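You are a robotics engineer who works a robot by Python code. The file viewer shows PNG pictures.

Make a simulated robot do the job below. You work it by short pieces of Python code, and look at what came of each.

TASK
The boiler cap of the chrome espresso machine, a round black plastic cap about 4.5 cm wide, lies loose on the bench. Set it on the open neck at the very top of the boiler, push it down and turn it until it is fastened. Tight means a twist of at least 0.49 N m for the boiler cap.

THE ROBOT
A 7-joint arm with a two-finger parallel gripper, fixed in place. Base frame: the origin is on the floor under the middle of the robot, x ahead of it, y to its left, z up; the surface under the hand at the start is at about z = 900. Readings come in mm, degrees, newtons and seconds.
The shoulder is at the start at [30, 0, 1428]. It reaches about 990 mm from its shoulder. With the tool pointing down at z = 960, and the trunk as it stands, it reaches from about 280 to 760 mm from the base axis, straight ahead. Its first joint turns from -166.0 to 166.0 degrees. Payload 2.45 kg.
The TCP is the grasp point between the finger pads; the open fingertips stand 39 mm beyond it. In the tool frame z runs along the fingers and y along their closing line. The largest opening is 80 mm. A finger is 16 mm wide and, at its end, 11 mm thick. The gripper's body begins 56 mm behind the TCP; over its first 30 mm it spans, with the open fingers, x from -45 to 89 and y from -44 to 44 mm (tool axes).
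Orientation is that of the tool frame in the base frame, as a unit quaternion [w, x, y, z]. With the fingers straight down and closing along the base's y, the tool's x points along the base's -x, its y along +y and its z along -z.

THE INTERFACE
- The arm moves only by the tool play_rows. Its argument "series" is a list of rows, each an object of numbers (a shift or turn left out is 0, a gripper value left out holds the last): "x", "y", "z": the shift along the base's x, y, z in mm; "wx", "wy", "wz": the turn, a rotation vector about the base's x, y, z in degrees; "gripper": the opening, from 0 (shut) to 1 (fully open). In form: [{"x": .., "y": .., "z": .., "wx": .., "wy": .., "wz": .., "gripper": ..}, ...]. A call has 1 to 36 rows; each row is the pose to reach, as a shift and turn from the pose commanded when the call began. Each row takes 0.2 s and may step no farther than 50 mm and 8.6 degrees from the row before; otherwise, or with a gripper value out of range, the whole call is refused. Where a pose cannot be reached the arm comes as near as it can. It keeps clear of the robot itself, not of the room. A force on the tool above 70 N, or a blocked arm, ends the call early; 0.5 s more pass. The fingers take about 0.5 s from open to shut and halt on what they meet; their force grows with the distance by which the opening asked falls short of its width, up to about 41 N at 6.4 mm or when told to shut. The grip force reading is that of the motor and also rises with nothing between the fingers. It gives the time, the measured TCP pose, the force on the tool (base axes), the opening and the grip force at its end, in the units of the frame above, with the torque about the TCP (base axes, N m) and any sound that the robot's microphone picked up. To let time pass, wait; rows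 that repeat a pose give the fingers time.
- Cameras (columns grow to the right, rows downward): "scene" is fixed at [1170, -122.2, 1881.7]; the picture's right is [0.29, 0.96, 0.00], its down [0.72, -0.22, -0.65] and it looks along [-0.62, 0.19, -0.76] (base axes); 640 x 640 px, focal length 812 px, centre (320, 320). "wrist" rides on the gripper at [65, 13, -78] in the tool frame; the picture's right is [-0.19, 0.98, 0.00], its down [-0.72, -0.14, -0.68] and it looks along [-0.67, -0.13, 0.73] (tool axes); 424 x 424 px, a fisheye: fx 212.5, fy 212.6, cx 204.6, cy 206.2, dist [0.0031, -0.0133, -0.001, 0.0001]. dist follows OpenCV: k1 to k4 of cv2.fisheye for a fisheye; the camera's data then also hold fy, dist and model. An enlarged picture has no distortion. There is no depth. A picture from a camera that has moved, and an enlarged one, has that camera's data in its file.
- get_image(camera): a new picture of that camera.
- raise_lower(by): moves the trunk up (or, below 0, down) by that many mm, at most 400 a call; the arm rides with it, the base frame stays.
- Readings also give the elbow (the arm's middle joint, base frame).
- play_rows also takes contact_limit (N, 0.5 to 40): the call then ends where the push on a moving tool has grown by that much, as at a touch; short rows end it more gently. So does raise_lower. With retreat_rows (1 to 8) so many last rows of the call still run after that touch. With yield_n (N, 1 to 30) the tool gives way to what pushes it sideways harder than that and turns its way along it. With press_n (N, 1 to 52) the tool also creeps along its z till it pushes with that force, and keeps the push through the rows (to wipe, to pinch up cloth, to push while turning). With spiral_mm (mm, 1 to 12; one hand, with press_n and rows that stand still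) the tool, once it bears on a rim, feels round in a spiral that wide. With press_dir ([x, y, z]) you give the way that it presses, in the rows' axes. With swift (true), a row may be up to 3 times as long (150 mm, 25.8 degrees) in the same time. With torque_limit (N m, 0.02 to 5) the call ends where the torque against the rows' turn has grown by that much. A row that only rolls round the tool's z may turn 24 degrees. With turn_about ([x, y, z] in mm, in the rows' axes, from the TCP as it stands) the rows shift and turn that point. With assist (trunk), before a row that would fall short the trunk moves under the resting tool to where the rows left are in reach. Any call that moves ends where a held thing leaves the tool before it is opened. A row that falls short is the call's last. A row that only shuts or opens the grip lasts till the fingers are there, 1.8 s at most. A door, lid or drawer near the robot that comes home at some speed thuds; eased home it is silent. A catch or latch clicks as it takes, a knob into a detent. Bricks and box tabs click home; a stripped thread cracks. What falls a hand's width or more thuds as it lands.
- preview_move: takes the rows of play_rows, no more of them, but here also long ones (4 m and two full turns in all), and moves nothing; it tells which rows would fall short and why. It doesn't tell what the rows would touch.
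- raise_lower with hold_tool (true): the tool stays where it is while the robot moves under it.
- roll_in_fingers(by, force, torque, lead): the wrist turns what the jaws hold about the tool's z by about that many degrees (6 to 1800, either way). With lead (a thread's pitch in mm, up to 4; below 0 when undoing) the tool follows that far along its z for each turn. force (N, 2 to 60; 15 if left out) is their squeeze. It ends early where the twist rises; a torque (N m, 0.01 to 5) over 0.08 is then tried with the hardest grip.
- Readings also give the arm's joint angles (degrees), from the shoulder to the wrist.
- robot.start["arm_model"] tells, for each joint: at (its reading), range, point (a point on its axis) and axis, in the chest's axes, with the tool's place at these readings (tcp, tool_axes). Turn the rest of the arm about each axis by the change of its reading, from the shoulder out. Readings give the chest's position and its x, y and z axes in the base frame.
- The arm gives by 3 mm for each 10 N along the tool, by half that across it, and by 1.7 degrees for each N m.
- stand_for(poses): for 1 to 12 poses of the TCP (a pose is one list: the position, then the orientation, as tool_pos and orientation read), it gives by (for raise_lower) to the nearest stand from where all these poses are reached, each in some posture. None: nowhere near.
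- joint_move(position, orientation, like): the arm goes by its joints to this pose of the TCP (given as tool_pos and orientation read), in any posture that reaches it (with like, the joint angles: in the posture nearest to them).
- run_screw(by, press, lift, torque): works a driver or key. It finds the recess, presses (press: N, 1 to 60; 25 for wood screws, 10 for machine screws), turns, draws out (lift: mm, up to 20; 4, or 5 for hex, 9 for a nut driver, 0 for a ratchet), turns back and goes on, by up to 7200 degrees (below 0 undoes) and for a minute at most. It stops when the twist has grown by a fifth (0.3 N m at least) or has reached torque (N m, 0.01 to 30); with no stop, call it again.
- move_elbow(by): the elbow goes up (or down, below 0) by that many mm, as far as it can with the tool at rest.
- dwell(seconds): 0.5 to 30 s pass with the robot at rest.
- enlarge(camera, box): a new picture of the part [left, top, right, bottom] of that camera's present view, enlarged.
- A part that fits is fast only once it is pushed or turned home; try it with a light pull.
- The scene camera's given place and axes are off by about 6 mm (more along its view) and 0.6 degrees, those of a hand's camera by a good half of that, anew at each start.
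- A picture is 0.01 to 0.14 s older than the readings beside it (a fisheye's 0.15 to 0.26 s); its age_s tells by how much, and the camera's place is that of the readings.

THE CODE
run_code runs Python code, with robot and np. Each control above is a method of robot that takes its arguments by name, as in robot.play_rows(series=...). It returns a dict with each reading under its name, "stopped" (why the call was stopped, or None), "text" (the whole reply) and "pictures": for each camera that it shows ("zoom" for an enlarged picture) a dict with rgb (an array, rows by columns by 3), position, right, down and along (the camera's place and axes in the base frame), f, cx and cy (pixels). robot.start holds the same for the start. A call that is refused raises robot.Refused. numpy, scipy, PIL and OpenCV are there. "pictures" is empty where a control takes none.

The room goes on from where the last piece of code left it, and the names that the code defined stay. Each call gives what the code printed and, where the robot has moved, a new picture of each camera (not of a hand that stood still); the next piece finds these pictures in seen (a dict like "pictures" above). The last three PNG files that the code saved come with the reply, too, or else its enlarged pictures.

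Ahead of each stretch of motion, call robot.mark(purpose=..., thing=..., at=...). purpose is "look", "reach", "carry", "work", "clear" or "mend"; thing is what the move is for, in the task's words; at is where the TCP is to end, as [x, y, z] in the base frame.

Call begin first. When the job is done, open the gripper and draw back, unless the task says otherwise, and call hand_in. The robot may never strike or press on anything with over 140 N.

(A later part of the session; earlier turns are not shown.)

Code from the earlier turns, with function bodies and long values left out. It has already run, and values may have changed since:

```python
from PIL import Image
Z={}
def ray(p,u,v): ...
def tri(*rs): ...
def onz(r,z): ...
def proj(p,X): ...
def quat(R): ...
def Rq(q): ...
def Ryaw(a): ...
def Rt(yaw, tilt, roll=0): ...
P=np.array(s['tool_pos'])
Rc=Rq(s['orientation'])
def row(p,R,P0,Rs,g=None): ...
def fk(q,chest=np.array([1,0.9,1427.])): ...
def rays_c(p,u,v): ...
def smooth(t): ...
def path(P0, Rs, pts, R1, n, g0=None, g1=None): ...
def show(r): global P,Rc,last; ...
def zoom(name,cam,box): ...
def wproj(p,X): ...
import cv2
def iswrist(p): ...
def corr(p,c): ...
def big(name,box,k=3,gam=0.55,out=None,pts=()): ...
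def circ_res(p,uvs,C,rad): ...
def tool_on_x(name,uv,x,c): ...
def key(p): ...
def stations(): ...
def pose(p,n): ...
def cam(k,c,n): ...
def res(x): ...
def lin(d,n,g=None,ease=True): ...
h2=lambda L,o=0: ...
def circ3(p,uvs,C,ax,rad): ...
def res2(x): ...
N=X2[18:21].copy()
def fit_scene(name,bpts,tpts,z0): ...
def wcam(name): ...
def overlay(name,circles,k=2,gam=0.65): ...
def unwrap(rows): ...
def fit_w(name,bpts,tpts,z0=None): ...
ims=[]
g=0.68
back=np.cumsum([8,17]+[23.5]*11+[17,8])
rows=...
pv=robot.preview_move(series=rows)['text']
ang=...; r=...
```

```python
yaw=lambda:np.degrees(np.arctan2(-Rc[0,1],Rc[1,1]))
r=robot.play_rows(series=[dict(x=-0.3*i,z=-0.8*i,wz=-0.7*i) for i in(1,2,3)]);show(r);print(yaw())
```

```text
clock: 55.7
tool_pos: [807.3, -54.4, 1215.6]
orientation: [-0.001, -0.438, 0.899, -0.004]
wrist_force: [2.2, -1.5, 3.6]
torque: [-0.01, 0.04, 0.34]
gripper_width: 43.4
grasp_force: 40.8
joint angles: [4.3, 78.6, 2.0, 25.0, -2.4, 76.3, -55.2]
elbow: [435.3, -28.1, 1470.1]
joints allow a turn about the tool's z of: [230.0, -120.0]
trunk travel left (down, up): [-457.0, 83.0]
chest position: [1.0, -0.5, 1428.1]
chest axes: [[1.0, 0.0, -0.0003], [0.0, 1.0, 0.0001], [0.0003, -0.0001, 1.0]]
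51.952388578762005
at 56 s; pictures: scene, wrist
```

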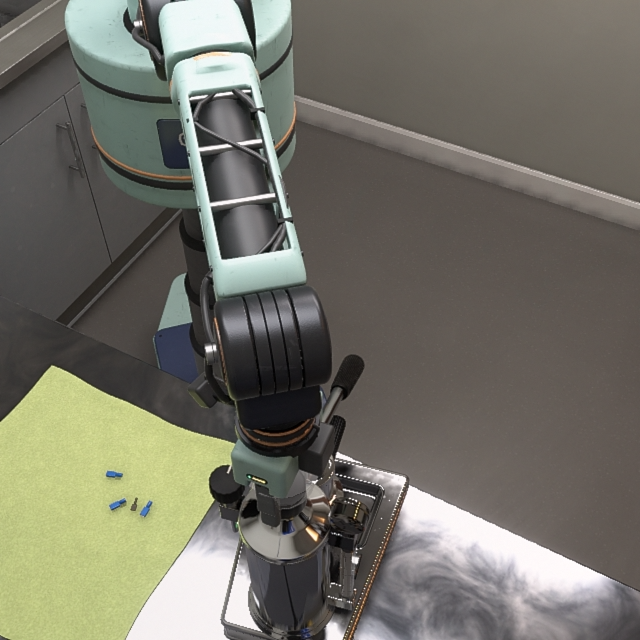

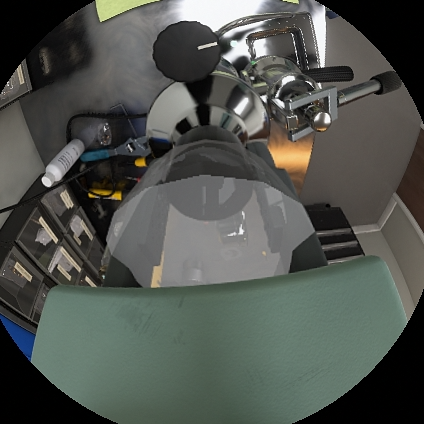

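```python
r=robot.play_rows(series=[dict(wz=-0.7*i) for i in range(1,37)],torque_limit=0.29);show(r);print(yaw())
zoom('w13c','wrist',[135,88,285,238]);zoom('s13c','scene',[225,430,335,540]);
```

```text
clock: 61.1
tool_pos: [807.2, -54.3, 1215.6]
orientation: [-0.002, -0.371, 0.929, -0.004]
wrist_force: [-1.9, -0.8, 2.0]
torque: [-0.04, 0.05, -0.01]
gripper_width: 43.4
grasp_force: 40.5
joint angles: [4.0, 78.9, 1.1, 24.4, -1.7, 76.7, -47.0]
elbow: [437.7, -29.6, 1469.3]
joints allow a turn about the tool's z of: [220.0, -130.0]
trunk travel left (down, up): [-457.0, 83.0]
chest position: [0.6, -0.4, 1428.0]
chest axes: [[1.0, -0.0001, -0.0001], [0.0001, 1.0, 0.0], [0.0001, 0.0, 1.0]]
stopped in row 13: the torque grew by the amount asked; the commanded pose is now the measured one
43.54014075521544
at 61 s; pictures: scene, wrist, w13c.png, s13c.png
```

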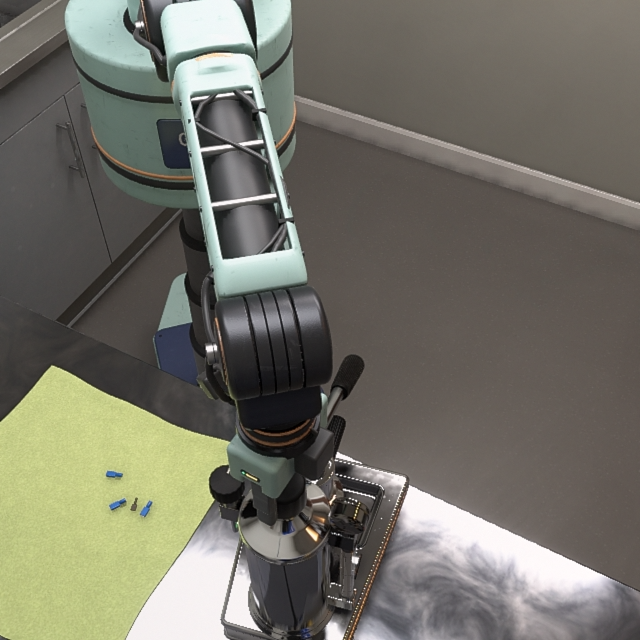

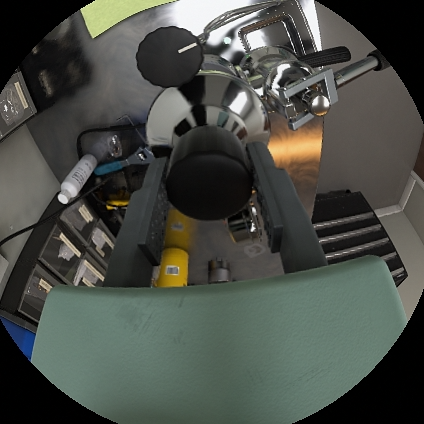

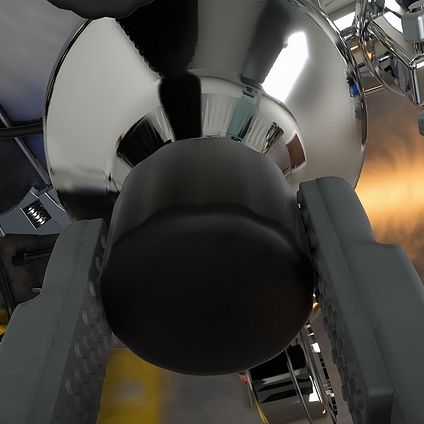

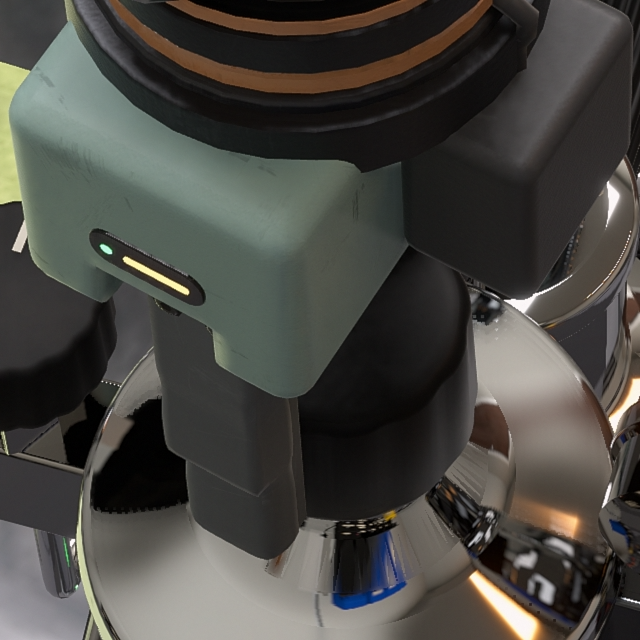

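```python
r=robot.play_rows(series=[dict(wz=-0.7*i) for i in range(1,5)]);show(r);print(yaw())
```

```text
clock: 62.3
tool_pos: [807.2, -54.3, 1215.6]
orientation: [-0.003, -0.361, 0.932, -0.005]
wrist_force: [-2.4, 0.0, 1.1]
torque: [-0.05, 0.03, 0.69]
gripper_width: 43.4
grasp_force: 40.1
joint angles: [4.0, 79.0, 1.0, 24.2, -1.5, 76.8, -45.8]
elbow: [434.6, -27.5, 1468.5]
joints allow a turn about the tool's z of: [220.0, -130.0]
trunk travel left (down, up): [-457.0, 83.0]
chest position: [0.5, -0.4, 1428.1]
chest axes: [[1.0, -0.0001, 0.0], [0.0001, 1.0, 0.0], [0.0, 0.0, 1.0]]
42.34855294317134
at 62 s; pictures: scene, wrist
```

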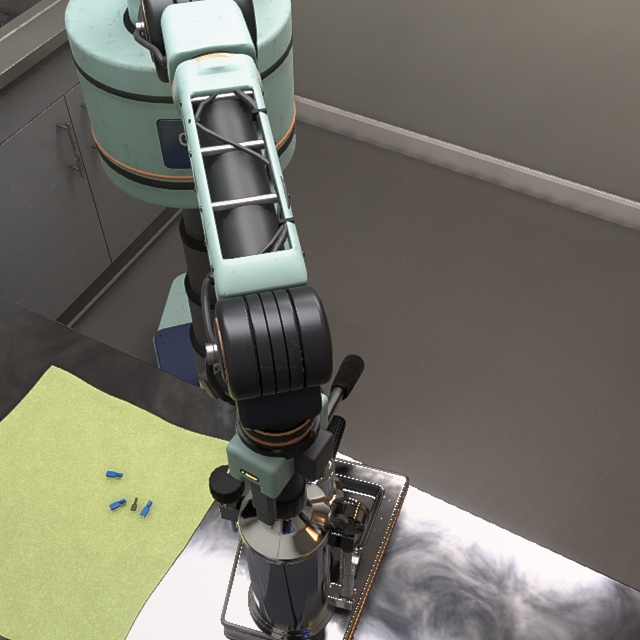

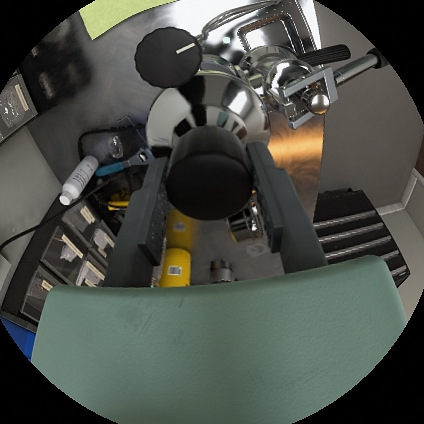

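```python
robot.mark(purpose='clear',thing='boiler cap',at=(P+[-90,0,150]).tolist())
rows=[dict(gripper=0.7,z=0.5),dict(gripper=0.7,z=1),dict(gripper=0.7,z=1.5)]
for x,z,g in[(0,6,.7),(-0.5,18,.7),(-1.5,36,.7),(-5,58,.8),(-16,82,.9),(-34,106,1),(-56,126,1),(-75,140,1),(-86,147,1),(-90,150,1)]: rows.append(dict(x=x,z=z,gripper=g))
rows[0]=dict(gripper=0.7)
pv=robot.preview_move(series=rows)['text'];print(pv)
if pv.startswith('every'):
    r=robot.play_rows(series=rows);show(r)
zoom('end_s','scene',[150,330,460,640]);zoom('end_s2','scene',[225,430,335,540])
c=wproj(robot.get_image(camera='wrist')['pictures']['wrist'],N);zoom('end_w','wrist',[c[0]-60,c[1]-60,c[0]+60,c[1]+60]);
```

```text
every row is in reach
clock: 65.8
tool_pos: [717.7, -54.7, 1366.1]
orientation: [-0.001, -0.349, 0.937, -0.005]
wrist_force: [0.0, -0.2, -0.6]
torque: [-0.04, -0.03, 0.0]
gripper_width: 80.0
grasp_force: 0.2
joint angles: [5.0, 47.8, 1.1, 63.9, -1.5, 68.2, -44.5]
elbow: [358.0, -28.3, 1674.3]
joints allow a turn about the tool's z of: [240.0, -150.0]
trunk travel left (down, up): [-457.0, 83.0]
chest position: [0.8, -0.4, 1428.1]
chest axes: [[1.0, -0.0001, -0.0003], [0.0001, 1.0, 0.0], [0.0003, 0.0, 1.0]]
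at 66 s; pictures: scene, wrist, end_s.png, end_s2.png, end_w.png
```

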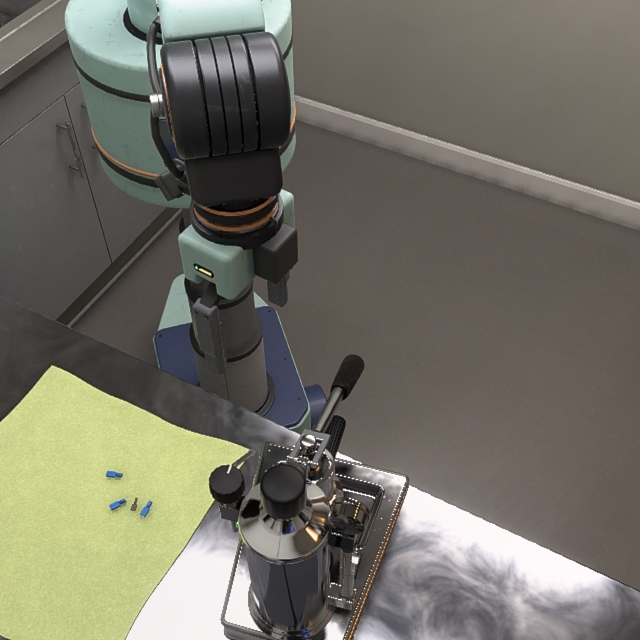

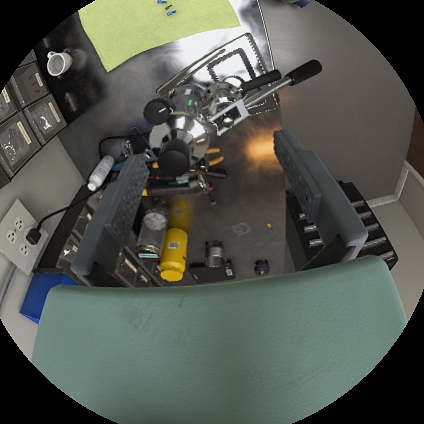

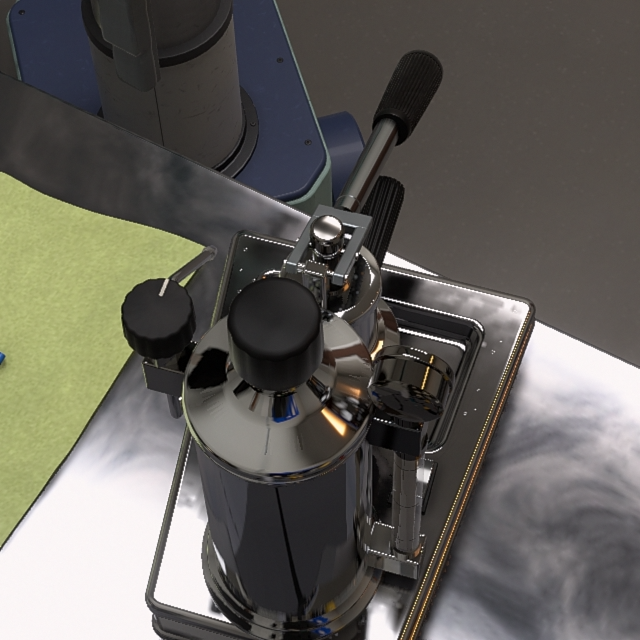

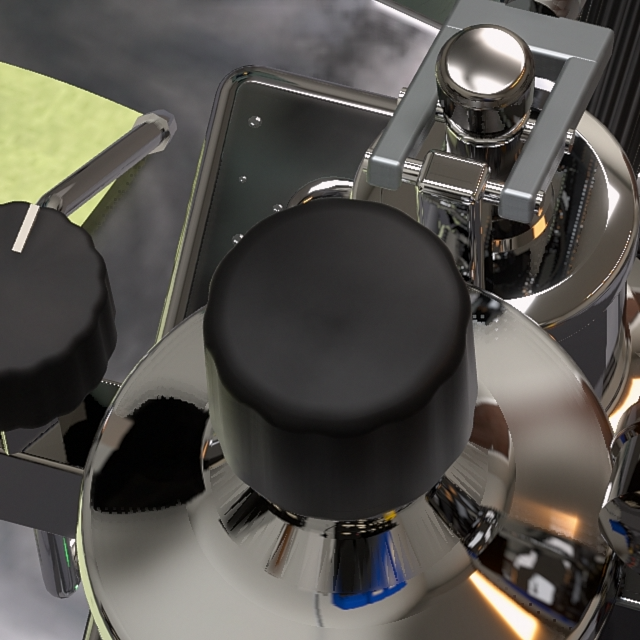

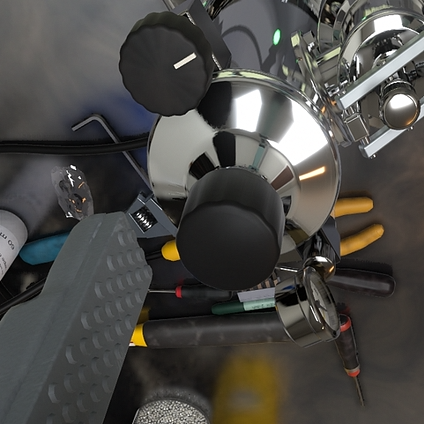

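Request:
hand_in()

```text
Handed in.
```

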